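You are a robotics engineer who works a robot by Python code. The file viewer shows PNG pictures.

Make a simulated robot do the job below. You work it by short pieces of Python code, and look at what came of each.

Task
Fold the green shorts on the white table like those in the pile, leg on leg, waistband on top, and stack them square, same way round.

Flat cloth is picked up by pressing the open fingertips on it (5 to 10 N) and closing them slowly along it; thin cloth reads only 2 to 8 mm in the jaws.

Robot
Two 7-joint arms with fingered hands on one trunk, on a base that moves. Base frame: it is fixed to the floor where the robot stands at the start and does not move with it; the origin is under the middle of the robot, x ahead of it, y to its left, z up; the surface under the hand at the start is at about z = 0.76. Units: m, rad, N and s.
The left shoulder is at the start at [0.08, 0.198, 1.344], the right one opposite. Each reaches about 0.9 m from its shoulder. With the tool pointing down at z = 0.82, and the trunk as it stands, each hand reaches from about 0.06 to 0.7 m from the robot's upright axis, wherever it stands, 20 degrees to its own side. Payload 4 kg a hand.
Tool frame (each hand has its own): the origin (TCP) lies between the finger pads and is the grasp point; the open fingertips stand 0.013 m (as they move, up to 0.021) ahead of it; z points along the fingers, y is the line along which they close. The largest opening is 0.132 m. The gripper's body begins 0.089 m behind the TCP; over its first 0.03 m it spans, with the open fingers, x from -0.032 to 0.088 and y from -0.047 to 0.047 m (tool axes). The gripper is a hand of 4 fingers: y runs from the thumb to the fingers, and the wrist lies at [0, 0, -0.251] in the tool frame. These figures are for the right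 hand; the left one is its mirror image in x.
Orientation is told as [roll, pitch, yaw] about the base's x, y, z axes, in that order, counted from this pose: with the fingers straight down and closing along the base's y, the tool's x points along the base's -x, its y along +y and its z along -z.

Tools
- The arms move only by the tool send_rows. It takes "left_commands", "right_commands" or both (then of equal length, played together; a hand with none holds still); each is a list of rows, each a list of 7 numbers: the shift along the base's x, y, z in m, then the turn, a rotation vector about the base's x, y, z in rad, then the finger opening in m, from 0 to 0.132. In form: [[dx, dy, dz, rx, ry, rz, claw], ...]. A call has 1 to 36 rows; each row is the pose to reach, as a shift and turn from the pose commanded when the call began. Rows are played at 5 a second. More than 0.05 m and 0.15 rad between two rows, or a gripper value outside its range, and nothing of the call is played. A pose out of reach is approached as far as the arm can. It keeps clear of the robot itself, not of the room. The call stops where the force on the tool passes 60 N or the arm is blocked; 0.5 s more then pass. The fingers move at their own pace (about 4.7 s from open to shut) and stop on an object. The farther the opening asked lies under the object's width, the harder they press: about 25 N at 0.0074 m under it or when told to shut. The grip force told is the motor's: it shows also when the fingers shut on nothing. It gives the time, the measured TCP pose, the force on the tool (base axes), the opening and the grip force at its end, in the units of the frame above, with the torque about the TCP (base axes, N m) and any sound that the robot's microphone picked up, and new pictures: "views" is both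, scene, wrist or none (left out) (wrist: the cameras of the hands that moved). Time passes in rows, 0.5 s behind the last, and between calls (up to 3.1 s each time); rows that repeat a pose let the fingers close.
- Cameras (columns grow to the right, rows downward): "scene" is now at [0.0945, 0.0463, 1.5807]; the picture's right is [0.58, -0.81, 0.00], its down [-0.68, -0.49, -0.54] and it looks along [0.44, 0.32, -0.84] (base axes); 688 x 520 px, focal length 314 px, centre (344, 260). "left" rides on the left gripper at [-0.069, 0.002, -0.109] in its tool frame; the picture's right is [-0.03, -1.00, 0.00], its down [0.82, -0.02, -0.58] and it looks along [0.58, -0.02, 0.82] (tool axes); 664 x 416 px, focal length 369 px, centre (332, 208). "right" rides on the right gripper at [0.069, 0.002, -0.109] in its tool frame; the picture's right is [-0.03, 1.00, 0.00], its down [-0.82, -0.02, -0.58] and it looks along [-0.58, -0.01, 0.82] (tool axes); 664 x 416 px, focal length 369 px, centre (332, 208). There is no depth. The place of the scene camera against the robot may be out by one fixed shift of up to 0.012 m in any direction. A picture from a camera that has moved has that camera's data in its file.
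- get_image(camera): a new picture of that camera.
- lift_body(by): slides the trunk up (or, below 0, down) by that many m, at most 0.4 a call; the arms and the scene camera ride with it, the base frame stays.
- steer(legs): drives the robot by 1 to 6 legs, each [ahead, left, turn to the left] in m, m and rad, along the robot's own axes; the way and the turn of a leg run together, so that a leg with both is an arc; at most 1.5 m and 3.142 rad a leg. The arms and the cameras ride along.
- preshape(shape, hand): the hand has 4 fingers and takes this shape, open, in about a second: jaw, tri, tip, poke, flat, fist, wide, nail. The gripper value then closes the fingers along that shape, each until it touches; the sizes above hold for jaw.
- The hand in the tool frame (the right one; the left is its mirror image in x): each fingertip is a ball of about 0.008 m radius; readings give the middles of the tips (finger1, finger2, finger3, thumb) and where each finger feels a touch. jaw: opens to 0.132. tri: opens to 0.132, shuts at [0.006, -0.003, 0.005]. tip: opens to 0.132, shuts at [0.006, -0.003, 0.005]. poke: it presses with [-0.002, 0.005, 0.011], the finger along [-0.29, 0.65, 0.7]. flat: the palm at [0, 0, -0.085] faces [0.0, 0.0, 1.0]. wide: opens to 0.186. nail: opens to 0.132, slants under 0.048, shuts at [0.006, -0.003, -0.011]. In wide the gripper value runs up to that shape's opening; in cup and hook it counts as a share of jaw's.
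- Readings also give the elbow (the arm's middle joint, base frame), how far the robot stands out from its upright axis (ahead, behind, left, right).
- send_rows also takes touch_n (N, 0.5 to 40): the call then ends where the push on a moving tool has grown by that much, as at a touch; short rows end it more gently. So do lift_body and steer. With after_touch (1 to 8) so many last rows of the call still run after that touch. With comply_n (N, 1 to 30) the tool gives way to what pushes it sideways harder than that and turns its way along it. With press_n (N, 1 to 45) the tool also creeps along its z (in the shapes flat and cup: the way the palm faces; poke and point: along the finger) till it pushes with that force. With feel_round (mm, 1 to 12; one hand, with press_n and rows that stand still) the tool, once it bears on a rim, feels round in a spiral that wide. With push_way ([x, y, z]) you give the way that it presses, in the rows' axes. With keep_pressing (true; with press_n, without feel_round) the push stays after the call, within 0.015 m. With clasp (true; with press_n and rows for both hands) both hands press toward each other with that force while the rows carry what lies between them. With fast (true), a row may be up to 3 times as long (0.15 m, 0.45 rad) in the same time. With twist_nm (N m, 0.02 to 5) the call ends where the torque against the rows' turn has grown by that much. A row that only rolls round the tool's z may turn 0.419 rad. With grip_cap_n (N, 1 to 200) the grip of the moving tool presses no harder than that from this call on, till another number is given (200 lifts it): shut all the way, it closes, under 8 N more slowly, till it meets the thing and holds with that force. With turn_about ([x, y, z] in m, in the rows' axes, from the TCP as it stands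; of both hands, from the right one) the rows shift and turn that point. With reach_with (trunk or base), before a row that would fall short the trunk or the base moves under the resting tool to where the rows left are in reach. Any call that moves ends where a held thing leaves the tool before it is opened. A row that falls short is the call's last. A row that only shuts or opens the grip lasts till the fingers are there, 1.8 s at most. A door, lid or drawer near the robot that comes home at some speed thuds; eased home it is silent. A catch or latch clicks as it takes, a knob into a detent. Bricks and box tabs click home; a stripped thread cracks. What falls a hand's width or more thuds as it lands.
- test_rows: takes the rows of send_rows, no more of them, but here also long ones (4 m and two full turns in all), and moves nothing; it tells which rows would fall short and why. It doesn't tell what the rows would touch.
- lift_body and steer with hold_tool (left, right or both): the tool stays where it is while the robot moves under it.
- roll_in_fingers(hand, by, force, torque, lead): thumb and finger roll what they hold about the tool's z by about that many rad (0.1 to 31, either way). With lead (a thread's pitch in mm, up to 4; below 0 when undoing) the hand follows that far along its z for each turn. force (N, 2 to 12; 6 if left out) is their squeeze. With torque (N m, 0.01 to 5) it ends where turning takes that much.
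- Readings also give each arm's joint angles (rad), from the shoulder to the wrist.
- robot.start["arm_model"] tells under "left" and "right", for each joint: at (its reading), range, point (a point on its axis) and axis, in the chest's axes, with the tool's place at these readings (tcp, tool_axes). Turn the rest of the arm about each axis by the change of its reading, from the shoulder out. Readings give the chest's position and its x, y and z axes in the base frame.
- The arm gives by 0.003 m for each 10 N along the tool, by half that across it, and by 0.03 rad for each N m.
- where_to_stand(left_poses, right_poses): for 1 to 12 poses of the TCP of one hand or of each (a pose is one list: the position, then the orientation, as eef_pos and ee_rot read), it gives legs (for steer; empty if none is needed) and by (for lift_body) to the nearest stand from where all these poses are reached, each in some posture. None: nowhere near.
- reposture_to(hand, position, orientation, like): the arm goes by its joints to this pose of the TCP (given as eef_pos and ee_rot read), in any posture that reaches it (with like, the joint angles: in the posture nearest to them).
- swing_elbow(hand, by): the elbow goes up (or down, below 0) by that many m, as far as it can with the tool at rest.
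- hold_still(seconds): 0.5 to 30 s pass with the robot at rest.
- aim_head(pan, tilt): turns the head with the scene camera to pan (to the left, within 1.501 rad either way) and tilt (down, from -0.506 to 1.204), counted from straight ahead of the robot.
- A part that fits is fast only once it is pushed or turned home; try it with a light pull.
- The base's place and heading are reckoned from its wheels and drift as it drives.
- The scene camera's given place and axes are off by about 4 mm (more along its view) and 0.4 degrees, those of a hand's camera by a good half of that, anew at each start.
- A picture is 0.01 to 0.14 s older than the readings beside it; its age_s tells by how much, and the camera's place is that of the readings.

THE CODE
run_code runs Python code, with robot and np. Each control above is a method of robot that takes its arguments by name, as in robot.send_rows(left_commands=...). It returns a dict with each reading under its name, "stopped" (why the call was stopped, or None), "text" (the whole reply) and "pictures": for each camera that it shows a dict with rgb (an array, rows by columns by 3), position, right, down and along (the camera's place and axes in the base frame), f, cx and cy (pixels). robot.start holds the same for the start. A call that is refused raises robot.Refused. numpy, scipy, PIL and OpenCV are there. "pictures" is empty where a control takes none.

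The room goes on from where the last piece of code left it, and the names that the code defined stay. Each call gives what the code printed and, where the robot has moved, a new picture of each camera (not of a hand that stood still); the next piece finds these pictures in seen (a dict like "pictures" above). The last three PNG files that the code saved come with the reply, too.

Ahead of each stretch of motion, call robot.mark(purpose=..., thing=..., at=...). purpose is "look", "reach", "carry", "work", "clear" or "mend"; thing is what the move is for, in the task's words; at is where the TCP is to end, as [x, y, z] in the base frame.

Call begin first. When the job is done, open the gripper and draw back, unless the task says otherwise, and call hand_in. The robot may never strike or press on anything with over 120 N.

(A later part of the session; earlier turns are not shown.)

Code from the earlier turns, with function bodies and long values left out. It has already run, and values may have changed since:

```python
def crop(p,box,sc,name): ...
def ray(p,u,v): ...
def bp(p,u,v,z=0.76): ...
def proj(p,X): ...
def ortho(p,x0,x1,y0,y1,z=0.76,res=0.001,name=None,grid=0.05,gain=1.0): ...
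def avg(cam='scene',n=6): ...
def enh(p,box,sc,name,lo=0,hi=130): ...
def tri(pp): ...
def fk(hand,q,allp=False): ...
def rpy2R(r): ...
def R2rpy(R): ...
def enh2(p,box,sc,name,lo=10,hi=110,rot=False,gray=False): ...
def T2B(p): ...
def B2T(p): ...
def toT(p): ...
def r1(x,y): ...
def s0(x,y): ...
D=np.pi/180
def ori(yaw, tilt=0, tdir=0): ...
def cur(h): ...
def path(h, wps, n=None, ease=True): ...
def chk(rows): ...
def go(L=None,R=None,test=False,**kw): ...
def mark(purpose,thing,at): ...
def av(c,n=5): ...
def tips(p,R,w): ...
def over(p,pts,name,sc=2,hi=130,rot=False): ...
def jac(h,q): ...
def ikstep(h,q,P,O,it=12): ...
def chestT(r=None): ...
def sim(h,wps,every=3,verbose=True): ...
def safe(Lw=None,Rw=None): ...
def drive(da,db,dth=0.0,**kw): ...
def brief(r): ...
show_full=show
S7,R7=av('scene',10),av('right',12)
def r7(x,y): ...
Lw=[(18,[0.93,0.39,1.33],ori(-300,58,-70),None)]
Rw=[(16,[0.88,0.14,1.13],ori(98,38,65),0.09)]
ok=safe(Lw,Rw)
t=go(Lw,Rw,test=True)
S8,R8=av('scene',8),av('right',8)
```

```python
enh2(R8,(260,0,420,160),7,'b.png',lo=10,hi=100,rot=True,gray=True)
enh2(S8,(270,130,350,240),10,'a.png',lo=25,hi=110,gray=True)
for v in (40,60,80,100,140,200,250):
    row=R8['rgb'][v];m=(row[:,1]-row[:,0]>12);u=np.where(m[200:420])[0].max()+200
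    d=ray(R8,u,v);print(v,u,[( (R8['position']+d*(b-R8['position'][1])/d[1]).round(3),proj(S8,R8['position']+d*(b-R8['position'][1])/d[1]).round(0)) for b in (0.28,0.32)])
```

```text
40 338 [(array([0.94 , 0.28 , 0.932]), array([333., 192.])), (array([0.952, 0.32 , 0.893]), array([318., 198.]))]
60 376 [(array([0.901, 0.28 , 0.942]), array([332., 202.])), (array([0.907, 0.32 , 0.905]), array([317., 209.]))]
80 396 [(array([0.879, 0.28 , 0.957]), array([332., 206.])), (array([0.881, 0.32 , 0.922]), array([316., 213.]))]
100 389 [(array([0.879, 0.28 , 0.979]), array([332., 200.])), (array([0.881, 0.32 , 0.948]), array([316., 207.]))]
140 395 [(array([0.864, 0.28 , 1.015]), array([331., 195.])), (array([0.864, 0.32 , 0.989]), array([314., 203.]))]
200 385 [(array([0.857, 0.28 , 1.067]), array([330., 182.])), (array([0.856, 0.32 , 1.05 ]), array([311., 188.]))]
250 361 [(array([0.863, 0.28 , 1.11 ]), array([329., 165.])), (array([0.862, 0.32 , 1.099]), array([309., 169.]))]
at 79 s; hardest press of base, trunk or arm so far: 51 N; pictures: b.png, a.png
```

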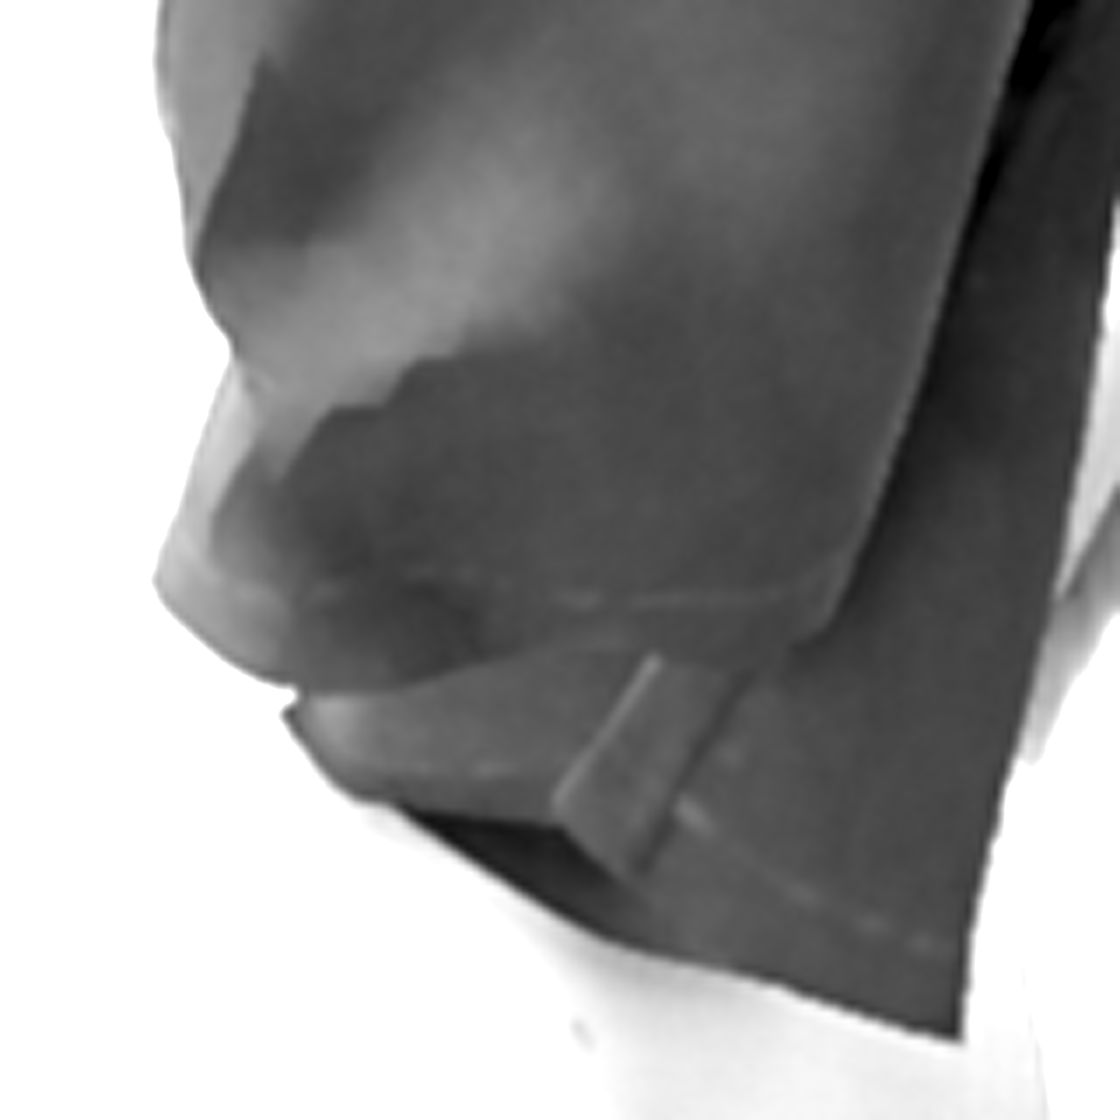

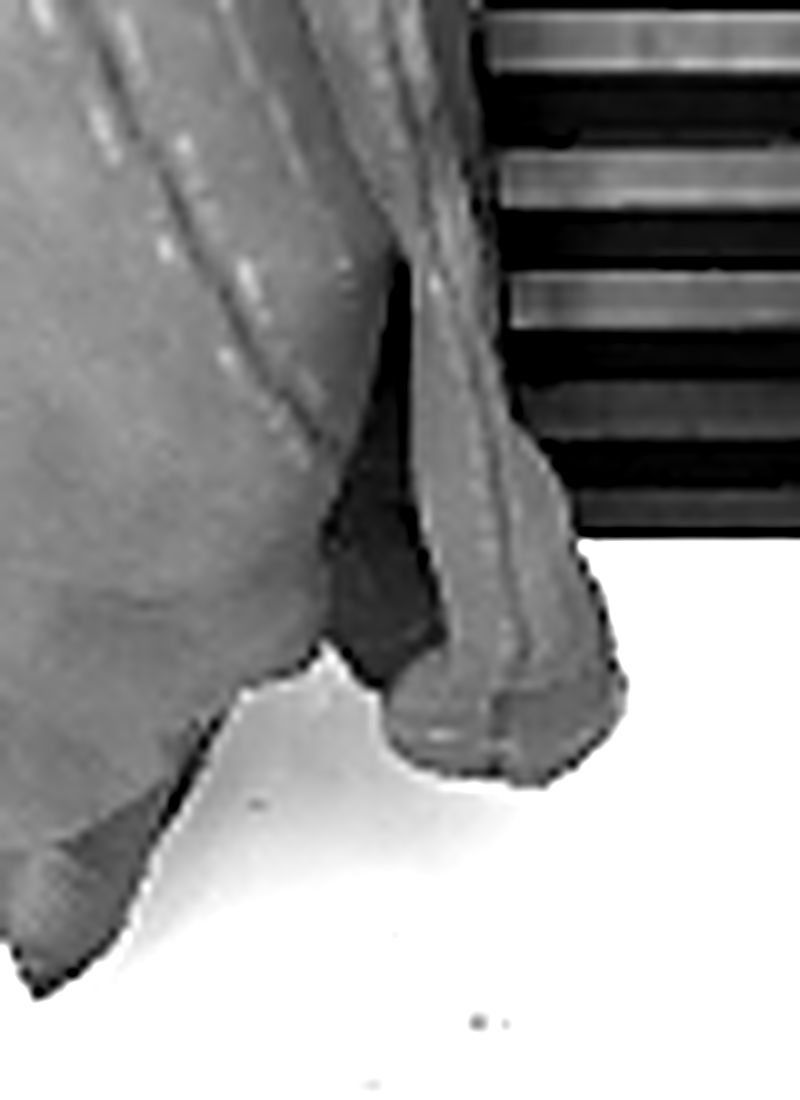

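```python
Rw=[(9,[0.83,0.19,1.04],ori(52,46,35),0.08),(18,[0.83,0.295,0.975],ori(15,58,15),0.075)]
Lh=[(18,None,None,None)]
ok=safe(Lh,Rw);t=go(None,Rw,test=True)
if ok and 'every row is in reach' in t['text']:
    mark('reach','outer hem corner of the green shorts',[0.83,0.295,0.975])
    r=go(None,Rw)
    S9,R9=av('scene',5),av('right',5)
    over(R9,tips([0.90,0.313,0.962],ori(15,58,15),0.075),'b.png',rot=True)
```

```text
left column clearance 0.206 ik err 0.0000 lowest elbow 1.25 end q [ 0.31  0.58  1.06  0.83  2.23 -2.58 -2.14]
right column clearance 0.088 ik err 0.0000 lowest elbow 1.00 end q [-0.7  -0.14  0.08  2.1   2.37  1.3   1.64]
arm to arm 0.285
{'right_commands': (np.float64(0.017), np.float64(0.106))}
every row is in reach
right fingertips at the last pose, as now bent (base frame): [[0.718, 0.51, 0.957], [0.735, 0.519, 0.987], [0.784, 0.424, 0.987], [0.768, 0.416, 0.956]]
{'right_commands': (np.float64(0.017), np.float64(0.106))}
left [0.9304 0.3907 1.3291] F [ 4.2 -1.7 -2. ] w 0.0104 g 24.9 | right [0.83   0.2944 0.9741] F [0.2 0.7 0.1] w 0.0762 g 0.0 | t 83.4 None []
at 83 s; hardest press of base, trunk or arm so far: 51 N; pictures: scene, right, b.png
```

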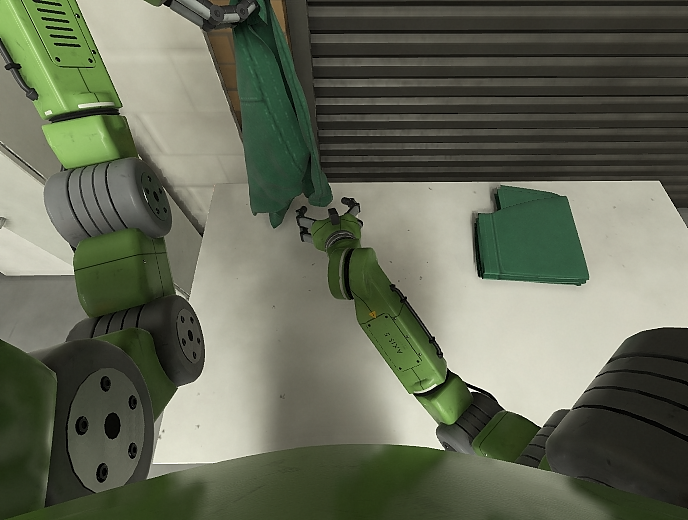

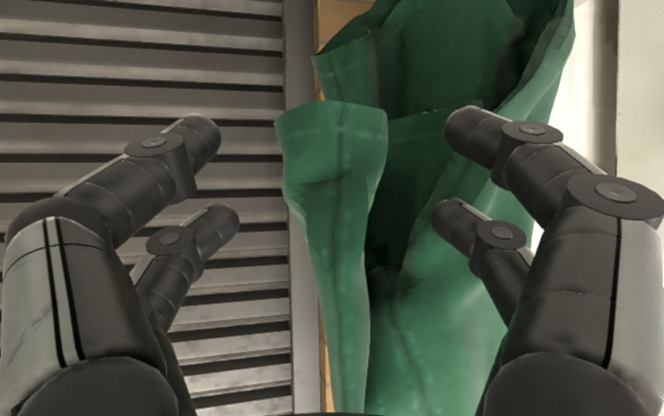

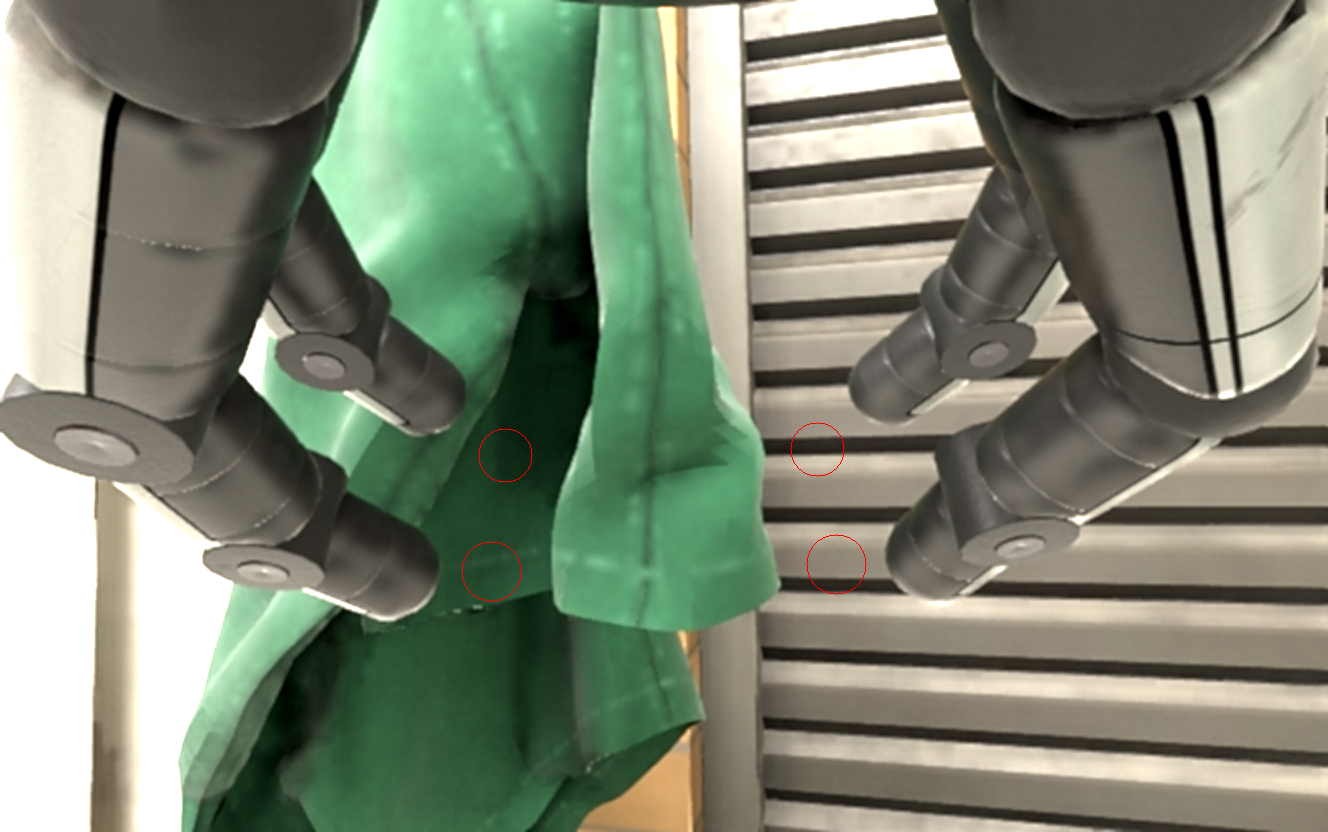

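```python
X,e=tri([(R9,344,103),(S9,320.5,207)]);print(X,e);print(tri([(R9,344,103),(R8,397,77)]))
tgt=[0.902,0.314,0.961]
Rw=[(6,tgt,ori(15,58,15),0.07),(16,None,None,0.0),(18,None,None,0.0)]
if safe([(18,None,None,None)],Rw) and abs(X[0]-0.88)<0.015:
    mark('reach','outer hem corner of the green shorts',tgt)
    r=go(None,Rw)
```

```text
[0.88720446 0.31296155 0.93156591] [array([-7.2,  1.3]), array([-1.4,  0.5])]
(array([0.88040956, 0.31240784, 0.92974596]), [array([-4.7, -5.6]), array([-1.1,  3.7])])
left column clearance 0.209 ik err 0.0000 lowest elbow 1.25 end q [ 0.31  0.6   1.06  0.81  2.23 -2.59 -2.14]
right column clearance 0.085 ik err 0.0000 lowest elbow 1.01 end q [-0.61 -0.07  0.3   1.73  2.47  1.18  1.63]
arm to arm 0.286
{'right_commands': (np.float64(0.017), np.float64(0.001))}
left [0.9306 0.3907 1.3291] F [ 4.2 -1.7 -2. ] w 0.0104 g 24.5 | right [0.9014 0.3134 0.9608] F [-0.3  0.1  1.2] w 0.0112 g 24.1 | t 88.8 None []
at 89 s; hardest press of base, trunk or arm so far: 51 N; pictures: scene, right
```

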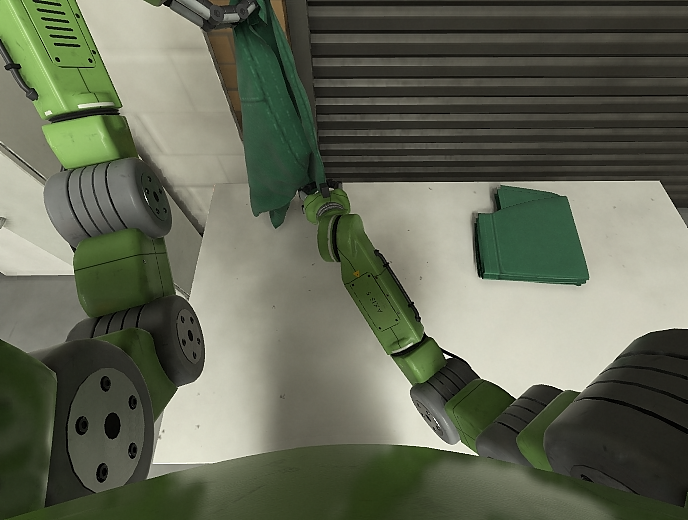

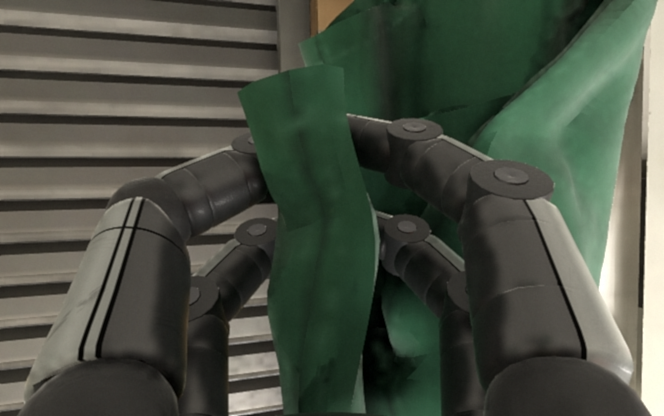

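```python
pl0=cur('left')[0];pr0=cur('right')[0];print(np.linalg.norm(pl0-pr0))
plf=np.array([0.93,0.45,1.32])
Lw=[];Rw=[]
for k,(ang,R) in enumerate([(34,ori(30,55,8)),(58,ori(52,55,-5)),(80,ori(72,57,-15)),(102,ori(85,60,-22))]):
    s_=(k+1)/4;pl=pl0+(plf-pl0)*s_
    Lw.append((6*(k+1),pl,ori(-300+15*s_,58,-70+15*s_),None))
    Rw.append((6*(k+1),pl+np.array([-0.025*(1-s_),-0.368*np.sin(ang*D),-0.368*np.cos(ang*D)]),R,None))
ok=safe(Lw,Rw);t=go(Lw,Rw,test=True)
if ok and 'every row is in reach' in t['text']:
    mark('work','green shorts, spread along the side seam',Rw[-1][1])
    r=go(Lw,Rw)
```

```text
0.37746223652174793
left column clearance 0.187 ik err 0.0000 lowest elbow 1.22 end q [ 0.41  0.46  1.11  0.98  2.06 -2.49 -2.08]
right column clearance 0.092 ik err 0.0000 lowest elbow 1.01 end q [-0.35  0.36  1.4   1.06  1.63  2.34 -0.95]
arm to arm 0.305
{'left_commands': (np.float64(0.003), np.float64(0.014)), 'right_commands': (np.float64(0.028), np.float64(0.091))}
every row is in reach
left fingertips at the last pose, as now bent (base frame): [[0.813, 0.65, 1.306], [0.803, 0.621, 1.323], [0.814, 0.624, 1.334], [0.826, 0.654, 1.315]]
right fingertips at the last pose, as now bent (base frame): [[0.887, 0.269, 1.397], [0.888, 0.303, 1.386], [0.896, 0.307, 1.399], [0.895, 0.272, 1.407]]
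{'left_commands': (np.float64(0.003), np.float64(0.014)), 'right_commands': (np.float64(0.028), np.float64(0.091))}
left [0.9294 0.4498 1.3203] F [ 3.1 -4.2 -0.3] w 0.0104 g 24.9 | right [0.9304 0.0909 1.3975] F [ 1.9  1.2 -2.1] w 0.0086 g 24.8 | t 94.0 None []
at 94 s; hardest press of base, trunk or arm so far: 51 N; pictures: scene, right, left
```

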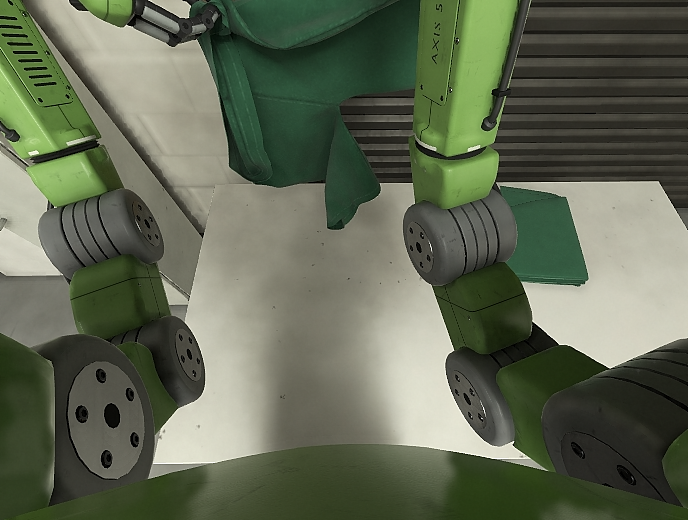

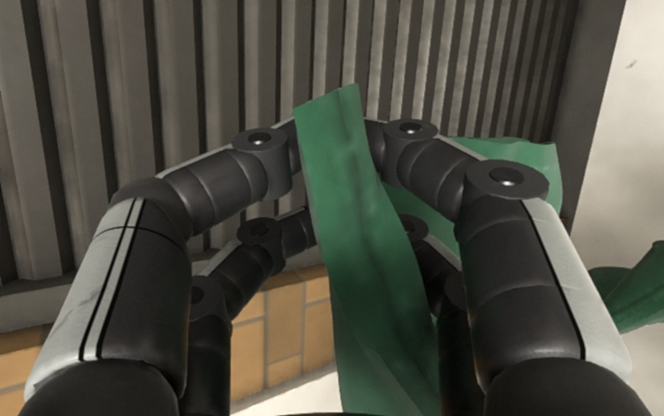

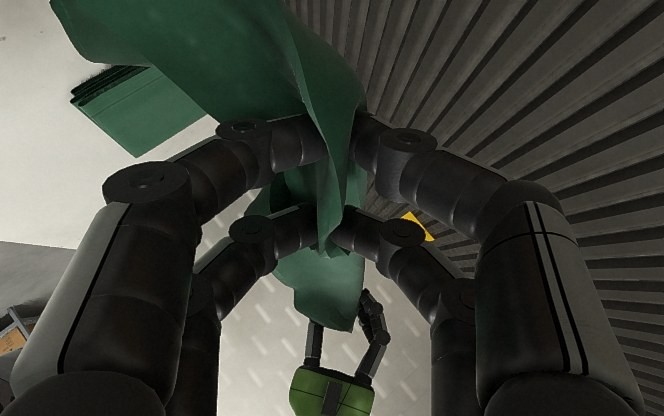

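```python
S10=av('scene',10)
enh2(S10,(180,0,430,240),4,'a.png',lo=10,hi=110)
enh2(S10,(200,60,400,240),6,'b.png',lo=25,hi=100,gray=True)
for uv in [(255,183),(280,187),(338,229),(379,187),(340,105),(238,100)]:
    d=ray(S10,*uv);print(uv,(S10['position']+d*(0.93-S10['position'][0])/d[0]).round(3))
```

```text
(255, 183) [0.93  0.465 0.975]
(280, 187) [0.93  0.408 0.961]
(338, 229) [0.93  0.269 0.77 ]
(379, 187) [0.93  0.166 0.96 ]
(340, 105) [0.93  0.259 1.186]
(238, 100) [0.93  0.44  1.196]
at 99 s; hardest press of base, trunk or arm so far: 51 N; pictures: a.png, b.png
```

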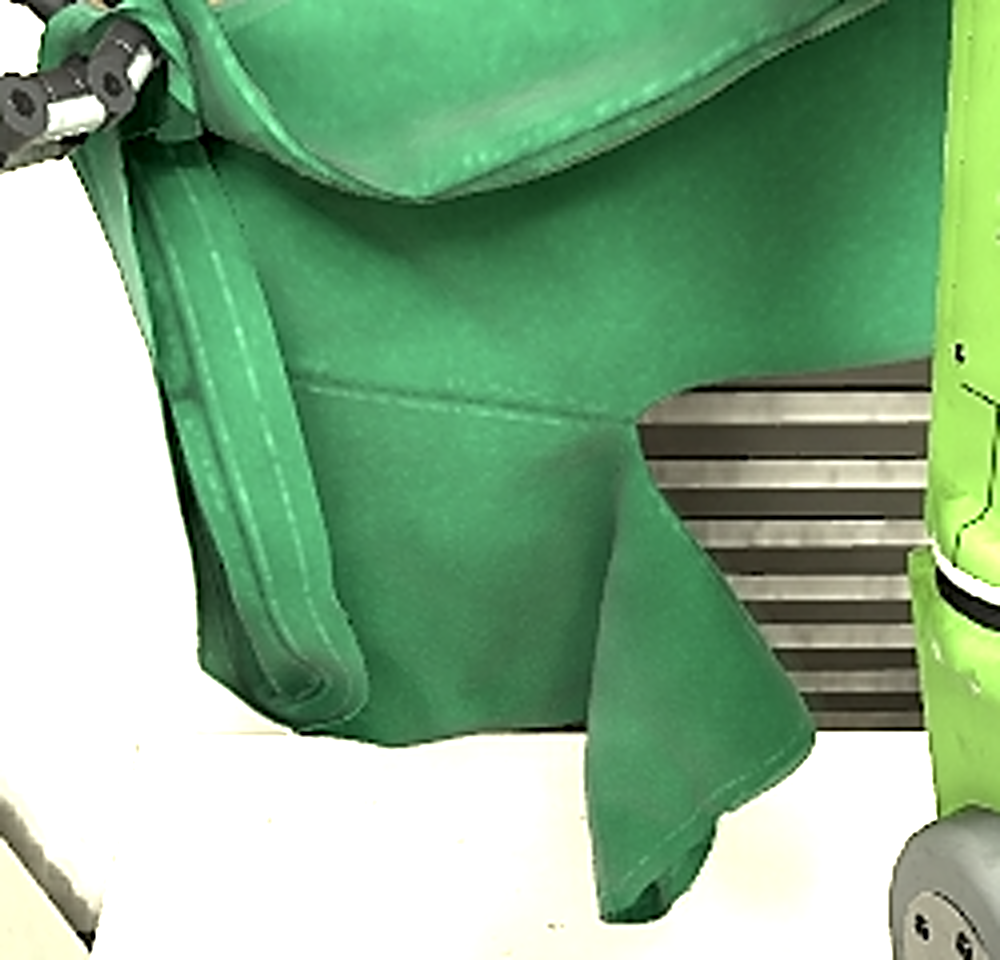

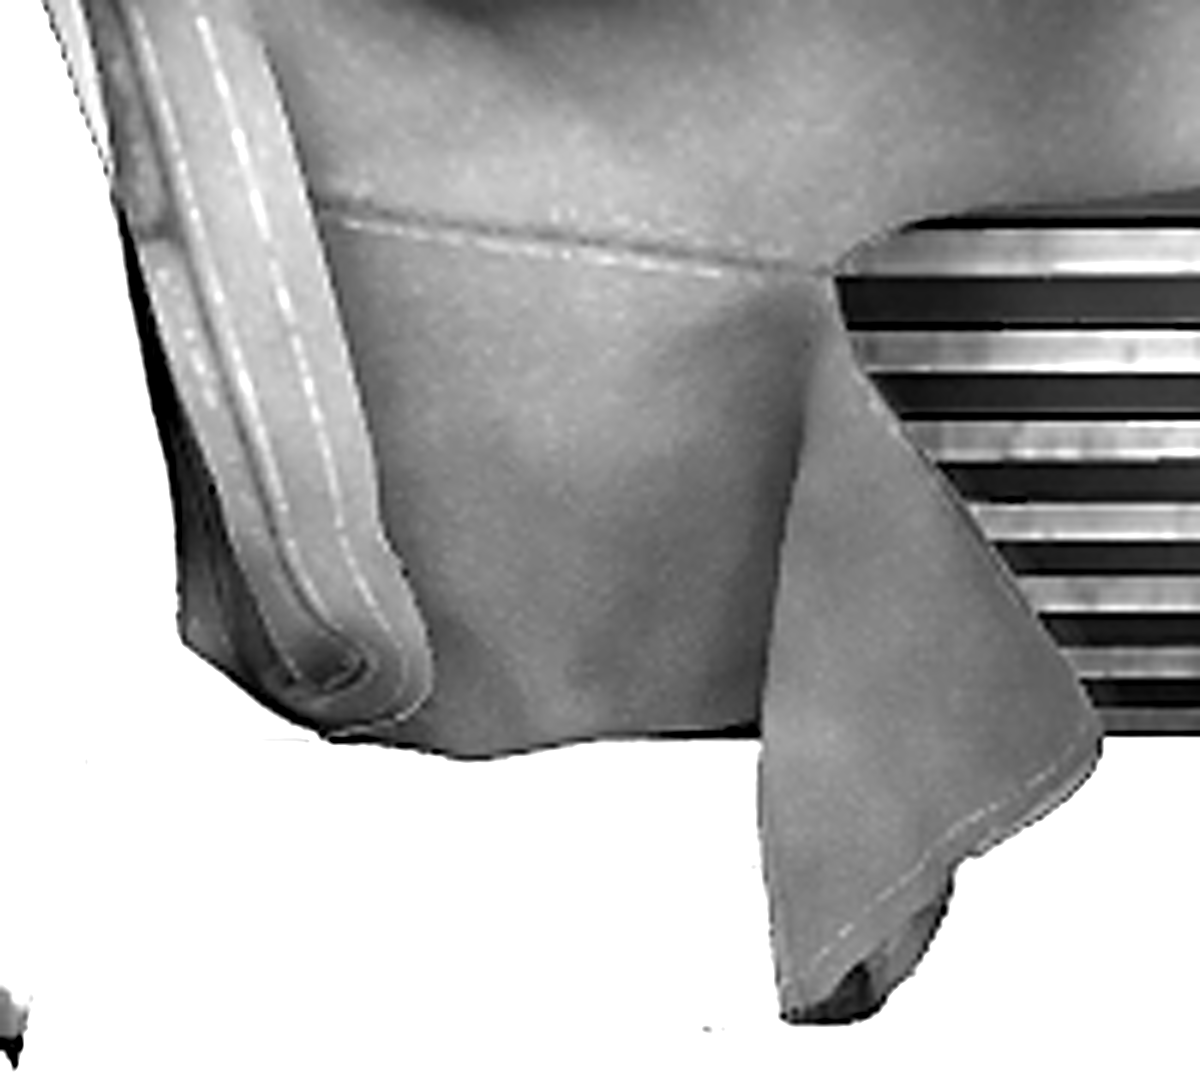

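```python
mark('carry','green shorts, to lay them flat',[0.51,0.45,1.32])
r=drive(-0.42,0.0)
S11=av('scene',3)
```

```text
left [0.5134 0.4447 1.3216] F [ 3.1 -3.5 -0.9] w 0.0104 g 25.2 | right [0.5114 0.086  1.398 ] F [ 1.9  1.  -2.5] w 0.0086 g 25.4 | t 101.8 None []
at 103 s; hardest press of base, trunk or arm so far: 51 N; pictures: scene, right, left
```

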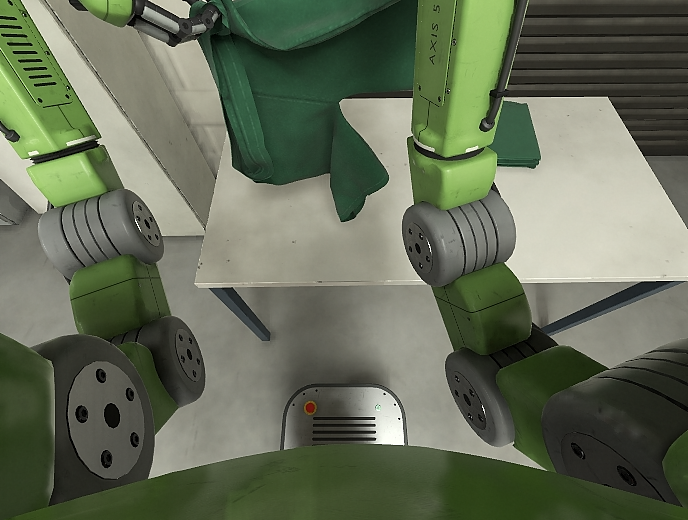

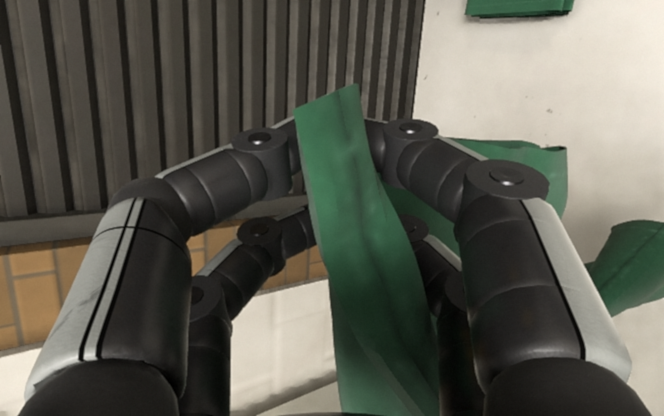

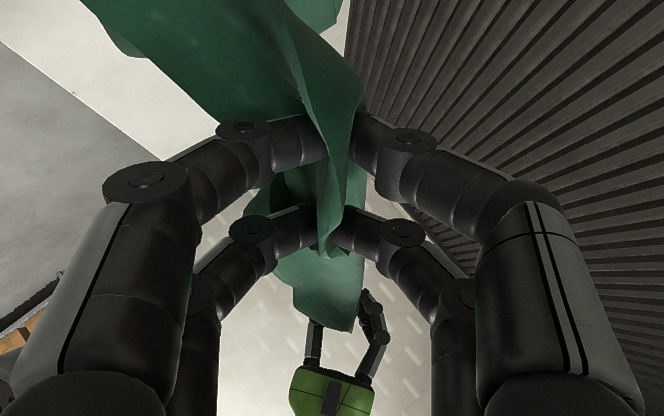

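```python
Lw=[(4,[0.475,0.445,1.27],ori(-285,56,-58),None),(11,[0.565,0.445,1.12],ori(-265,48,-55),None),(18,[0.68,0.445,1.01],ori(-240,42,-45),None)]
Rw=[(4,[0.475,0.086,1.345],ori(85,50,-22),None),(11,[0.585,0.086,1.19],ori(85,36,-20),None),(18,[0.72,0.084,1.06],ori(85,24,-15),None)]
ok=safe(Lw,Rw);t=go(Lw,Rw,test=True)
if ok and 'every row is in reach' in t['text']:
    mark('work','green shorts, lay them flat',Rw[-1][1])
    r=go(Lw,Rw)
```

```text
left column clearance 0.149 ik err 0.0000 lowest elbow 1.14 end q [ 0.21  0.75  0.33  0.7   1.09 -1.63 -2.32]
right column clearance 0.145 ik err 0.0000 lowest elbow 1.19 end q [-0.1   1.29  0.01  0.41  2.53  1.57 -0.28]
arm to arm 0.379
{'left_commands': (np.float64(0.028), np.float64(0.074)), 'right_commands': (np.float64(0.033), np.float64(0.053))}
every row is in reach
left fingertips at the last pose, as now bent (base frame): [[0.559, 0.586, 0.995], [0.575, 0.562, 1.017], [0.586, 0.574, 1.021], [0.571, 0.597, 0.996]]
right fingertips at the last pose, as now bent (base frame): [[0.685, 0.218, 1.058], [0.679, 0.253, 1.052], [0.693, 0.255, 1.058], [0.697, 0.219, 1.061]]
{'left_commands': (np.float64(0.028), np.float64(0.074)), 'right_commands': (np.float64(0.033), np.float64(0.053))}
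left [0.6819 0.4446 1.0089] F [ 2.4 -1.1  1.5] w 0.0104 g 24.7 | right [0.7246 0.0844 1.0588] F [-0.3  0.6 -1.3] w 0.0083 g 24.6 | t 111.1 None []
at 111 s; hardest press of base, trunk or arm so far: 51 N; pictures: scene, right, left
```

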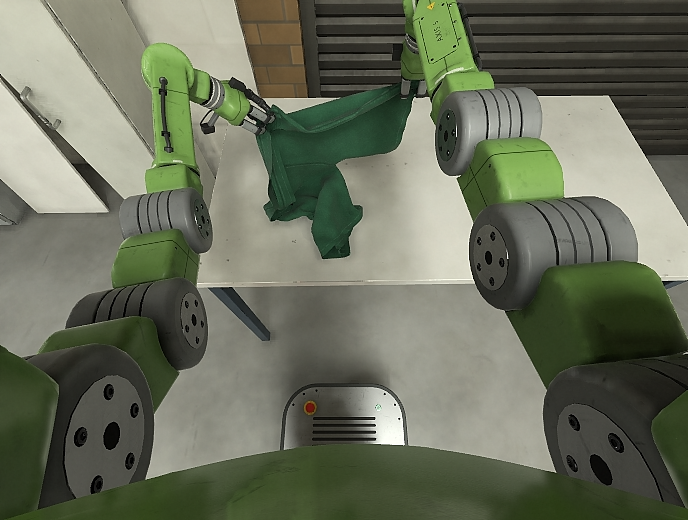

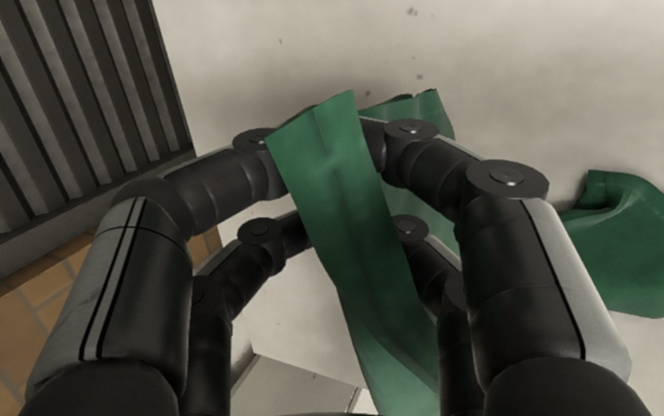

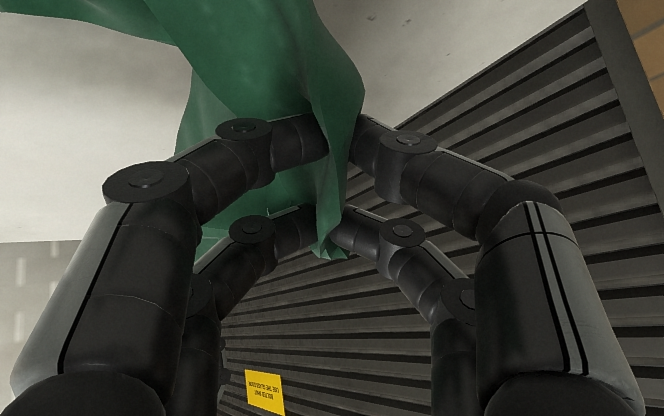

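```python
pl,pr=cur('left')[0],cur('right')[0]
dd=0.27
ok=safe([(12,pl-[dd,0,0],None,None)],[(12,pr-[dd,0,0],None,None)])
print(chestT()[0])
if ok:
    mark('work','green shorts, lay them flat',pr)
    r=drive(dd,0,hold_tool='both');show_full(r)
Lw=[(6,[0.79,0.445,0.90],ori(-222,42,-40),None),(13,[0.90,0.445,0.815],ori(-205,42,-30),None)]
Rw=[(6,[0.85,0.084,0.94],ori(85,28,-10),None),(13,[0.96,0.083,0.83],ori(85,38,-5),None)]
safe(Lw,Rw)
```

```text
left column clearance 0.051 ik err 0.0000 lowest elbow 1.06 end q [ 0.38 -0.44  1.01  1.58  1.43 -2.18 -1.96]
right column clearance 0.092 ik err 0.0000 lowest elbow 1.10 end q [-0.17 -0.16  1.12  1.39  1.93  2.56 -0.89]
arm to arm 0.375
[-0.08908385  0.25235696  1.3337    ]
left [0.6851 0.445  1.01  ] F [ 3.6 -2.7  2.6] w 0.0104 g 25.6 | right [0.7257 0.0842 1.0592] F [ 1.   1.5 -1.8] w 0.0083 g 25.2 | t 117.7 None []
t 117.7 stopped None
left [0.6851 0.445  1.01  ] z [ 0.47 -0.47 -0.74] y [-0.82 -0.54 -0.17] F [ 3.6 -2.7  2.6] w 0.0104 g 25.6 q [0.372, -0.445, 1.019, 1.576, 1.431, -2.176, -1.96]
right [0.7257 0.0842 1.0592] z [ 0.39 -0.1  -0.91] y [-0.91  0.06 -0.4 ] F [ 1.   1.5 -1.8] w 0.0083 g 25.2 q [-0.161, -0.166, 1.115, 1.405, 1.93, 2.564, -0.897]
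chest [0.182 0.253 1.334] head [0.1193, 0.2828, 0.206]
  > hardest press of base, trunk or arm so far: 51 N
  > stops so far: 1
left column clearance 0.056 ik err 0.0000 lowest elbow 1.05 end q [ 0.17  0.39  0.31  0.75  0.85 -1.08 -2.1 ]
right column clearance 0.100 ik err 0.0000 lowest elbow 1.07 end q [-0.09  0.74 -0.    0.68  2.76  0.89  0.  ]
arm to arm 0.377
at 118 s; hardest press of base, trunk or arm so far: 51 N; pictures: scene, left
```

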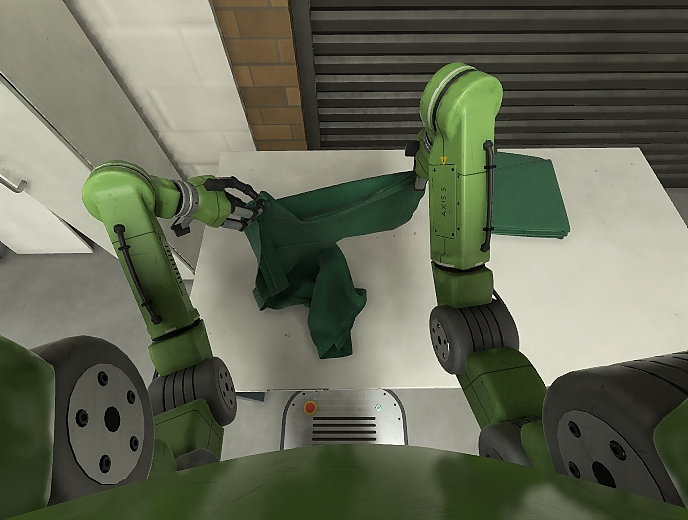

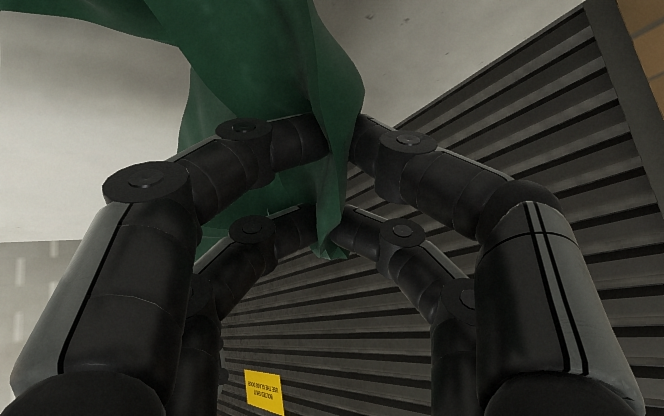

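```python
Lw=[(6,[0.81,0.445,0.91],ori(-222,42,-40),None),(13,[0.915,0.445,0.815],ori(-205,42,-30),None)]
Rw=[(6,[0.86,0.084,0.945],ori(85,28,-10),None),(13,[0.97,0.083,0.825],ori(85,40,-5),None)]
ok=safe(Lw,Rw);t=go(Lw,Rw,test=True)
if ok and 'every row is in reach' in t['text']:
    mark('work','green shorts, lay them flat',Rw[-1][1])
    r=go(Lw,Rw)
    S12=av('scene',5);ortho(S12,0.33,1.12,-0.15,0.67,z=0.775,res=0.0007,name='c.png',gain=2.3)
```

```text
left column clearance 0.057 ik err 0.0000 lowest elbow 1.05 end q [ 0.17  0.49  0.25  0.68  0.85 -1.04 -2.13]
right column clearance 0.100 ik err 0.0000 lowest elbow 1.08 end q [-0.09  0.81 -0.06  0.59  2.77  0.77  0.06]
arm to arm 0.377
{'left_commands': (np.float64(0.033), np.float64(0.062)), 'right_commands': (np.float64(0.036), np.float64(0.038))}
every row is in reach
left fingertips at the last pose, as now bent (base frame): [[0.786, 0.627, 0.802], [0.812, 0.62, 0.825], [0.815, 0.636, 0.825], [0.791, 0.642, 0.799]]
right fingertips at the last pose, as now bent (base frame): [[0.929, 0.271, 0.821], [0.924, 0.307, 0.818], [0.935, 0.308, 0.828], [0.94, 0.272, 0.828]]
{'left_commands': (np.float64(0.033), np.float64(0.062)), 'right_commands': (np.float64(0.036), np.float64(0.038))}
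left [0.9147 0.445  0.8152] F [3.3 0.5 0.5] w 0.0101 g 25.2 | right [0.9693 0.083  0.8244] F [ 0.2 -0.1  0.5] w 0.0083 g 25.8 | t 122.7 None []
at 123 s; hardest press of base, trunk or arm so far: 51 N; pictures: scene, right, left, c.png
```

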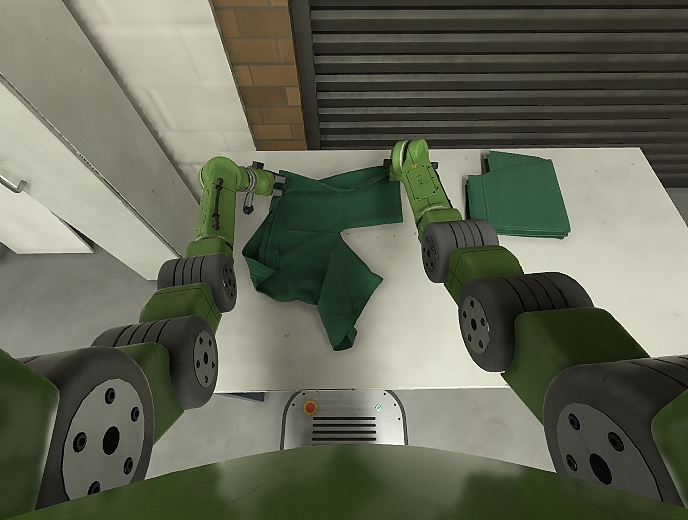

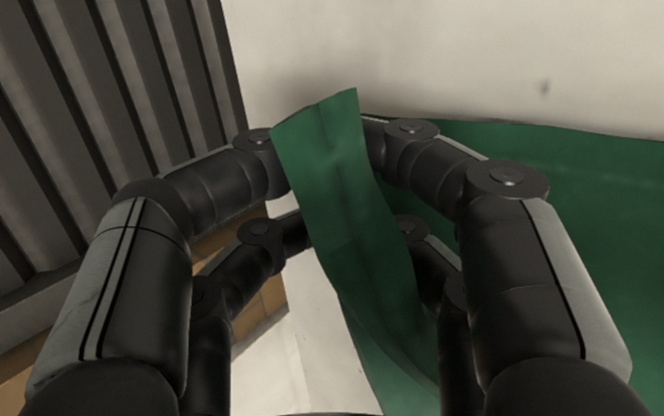

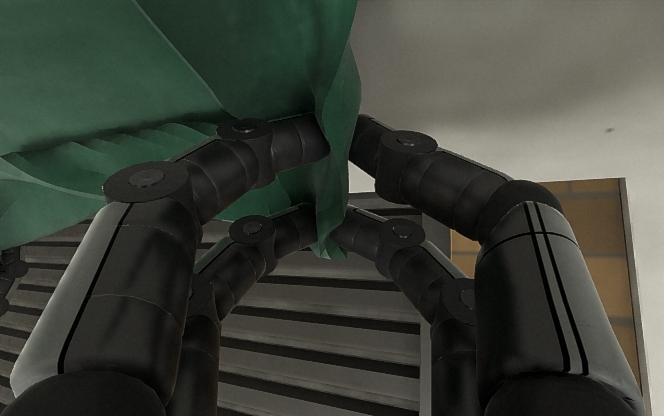

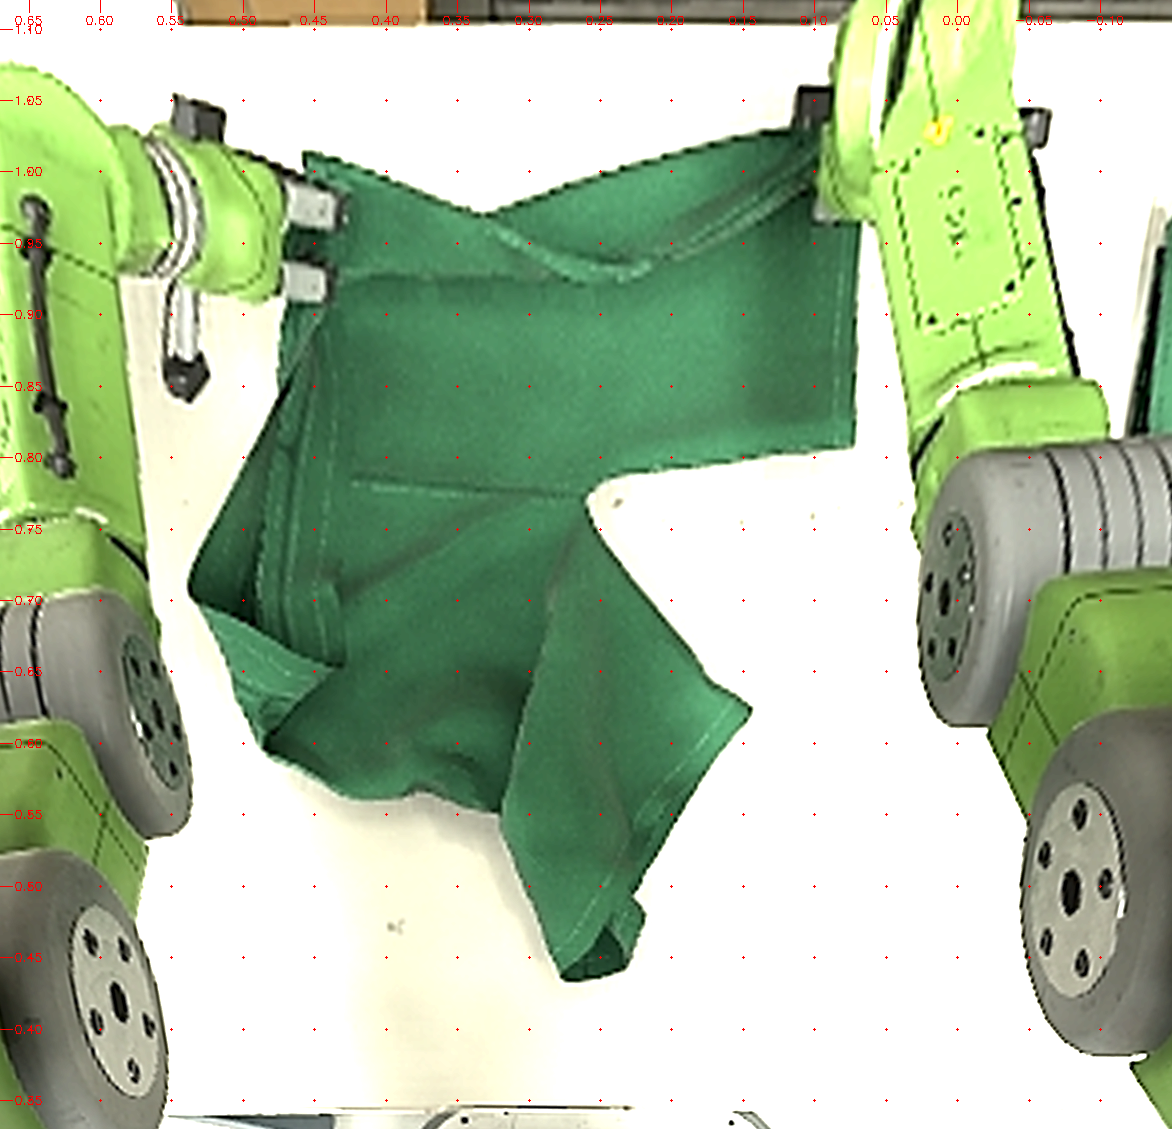

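```python
mark('clear','green shorts',[0.97,0.083,0.815])
r=go([(4,[0.918,0.45,0.805],None,0.025),(9,None,None,0.05)],[(4,[0.975,0.083,0.815],None,0.025),(9,None,None,0.055)])
S12=av('scene',5);enh2(S12,(230,150,420,360),5,'a.png',lo=15,hi=110)
```

```text
{'left_commands': (np.float64(0.004), np.float64(0.0)), 'right_commands': (np.float64(0.003), np.float64(0.0))}
left [0.9188 0.4502 0.8043] F [2.2 0.5 1.7] w 0.0499 g 0.0 | right [0.9755 0.0832 0.8164] F [ 0.8 -1.   0.8] w 0.0554 g 0.1 | t 126.5 None []
at 127 s; hardest press of base, trunk or arm so far: 51 N; pictures: scene, right, left, a.png
```

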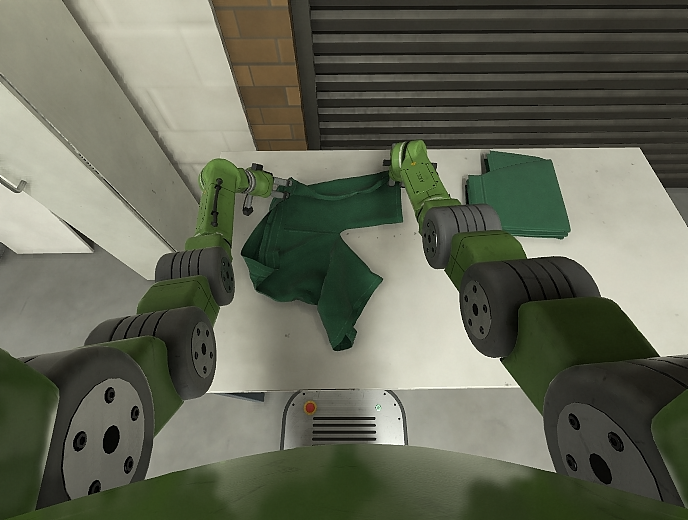

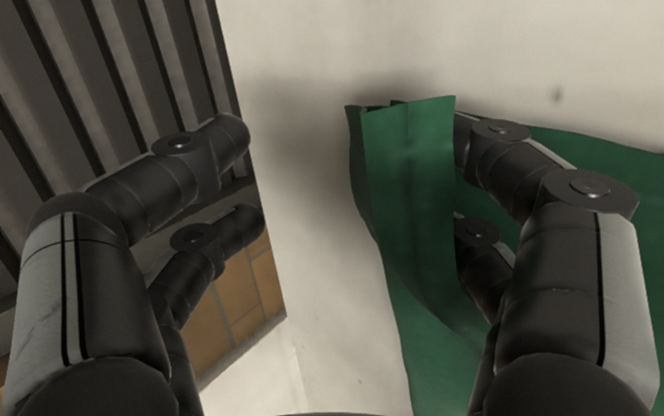

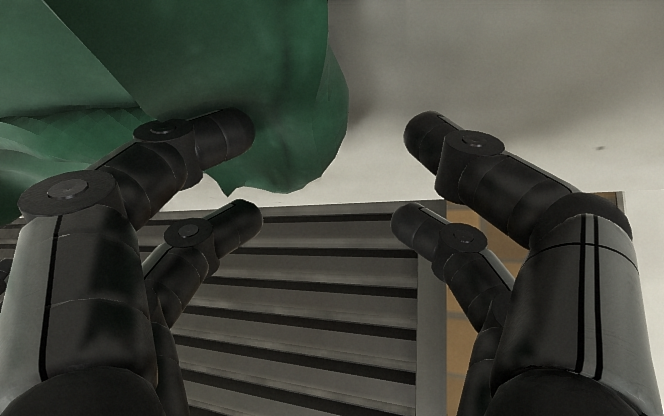

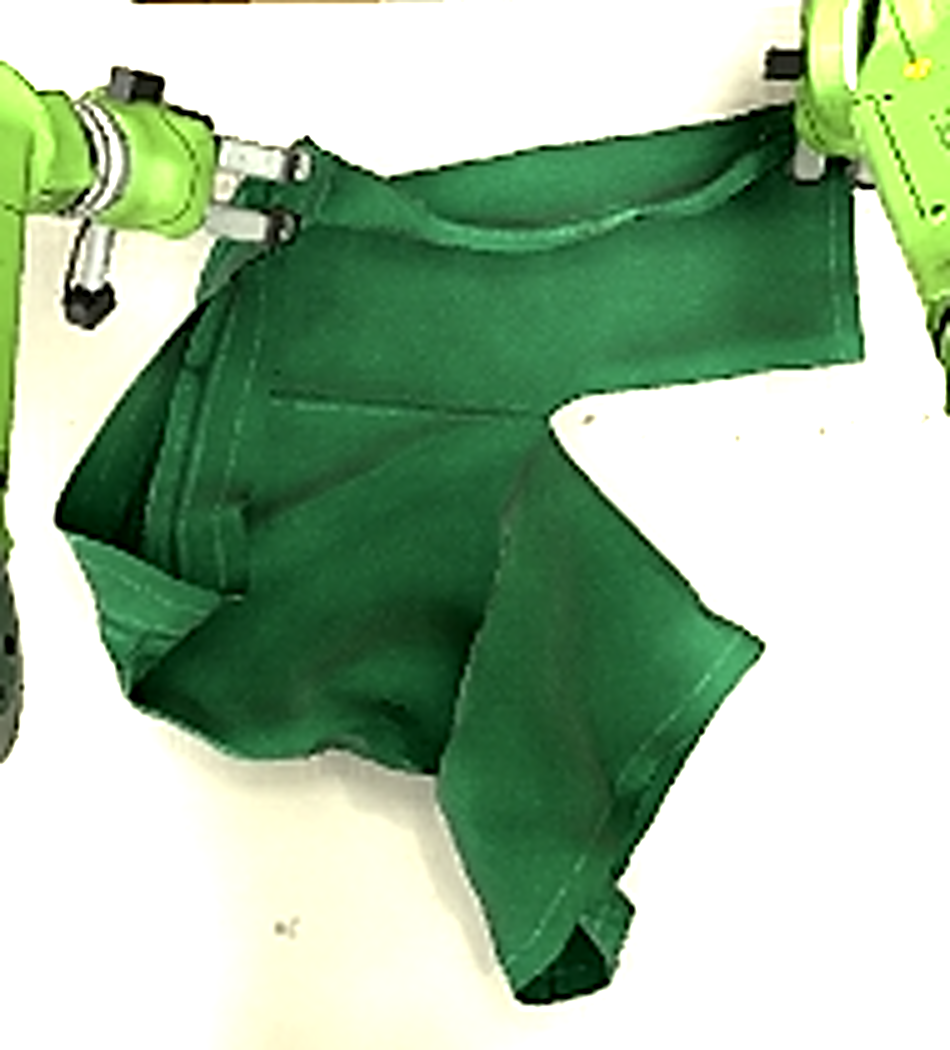

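```python
Lw=[(4,[0.89,0.485,0.865],ori(-205,38,-30),None),(10,[0.74,0.51,0.91],ori(-212,12,-60),None),(17,[0.56,0.52,0.90],ori(-220,14,200),0.04)]
if safe(Lw,[(17,None,None,None)]):
    mark('clear','green shorts',Lw[-1][1])
    r=go(Lw,None)
    mark('work','flap at the far seam of the green shorts',[1.045,0.083,0.816])
    r=drive(0.07,0)
    S13,L13=av('scene',5),av('left',5);enh2(S13,(220,160,420,390),5,'a.png',lo=15,hi=110)
    enh2(L13,(0,0,664,416),2,'b.png',lo=5,hi=110,rot=True)
```

```text
left column clearance 0.032 ik err 0.0000 lowest elbow 1.08 end q [ 0.26 -0.57  1.42  0.95  1.27 -2.8  -1.27]
right column clearance 0.250 ik err 0.0000 lowest elbow 1.14 end q [-0.09  0.91 -0.12  0.47  2.76  0.66  0.14]
arm to arm 0.401
{'left_commands': (np.float64(0.032), np.float64(0.098))}
left [0.5598 0.5199 0.9007] F [1.7 1.4 1.2] w 0.039 g 0.0 | right [0.9746 0.083  0.8162] F [-0.3 -0.9  0. ] w 0.0554 g 0.2 | t 130.5 None []
left [0.6326 0.5191 0.8998] F [0.4 1.5 1.3] w 0.039 g 0.1 | right [1.0475 0.081  0.8149] F [ 0.1 -0.3  0.6] w 0.0554 g 0.0 | t 132.3 None []
at 133 s; hardest press of base, trunk or arm so far: 51 N; pictures: scene, right, left, a.png, b.png
```

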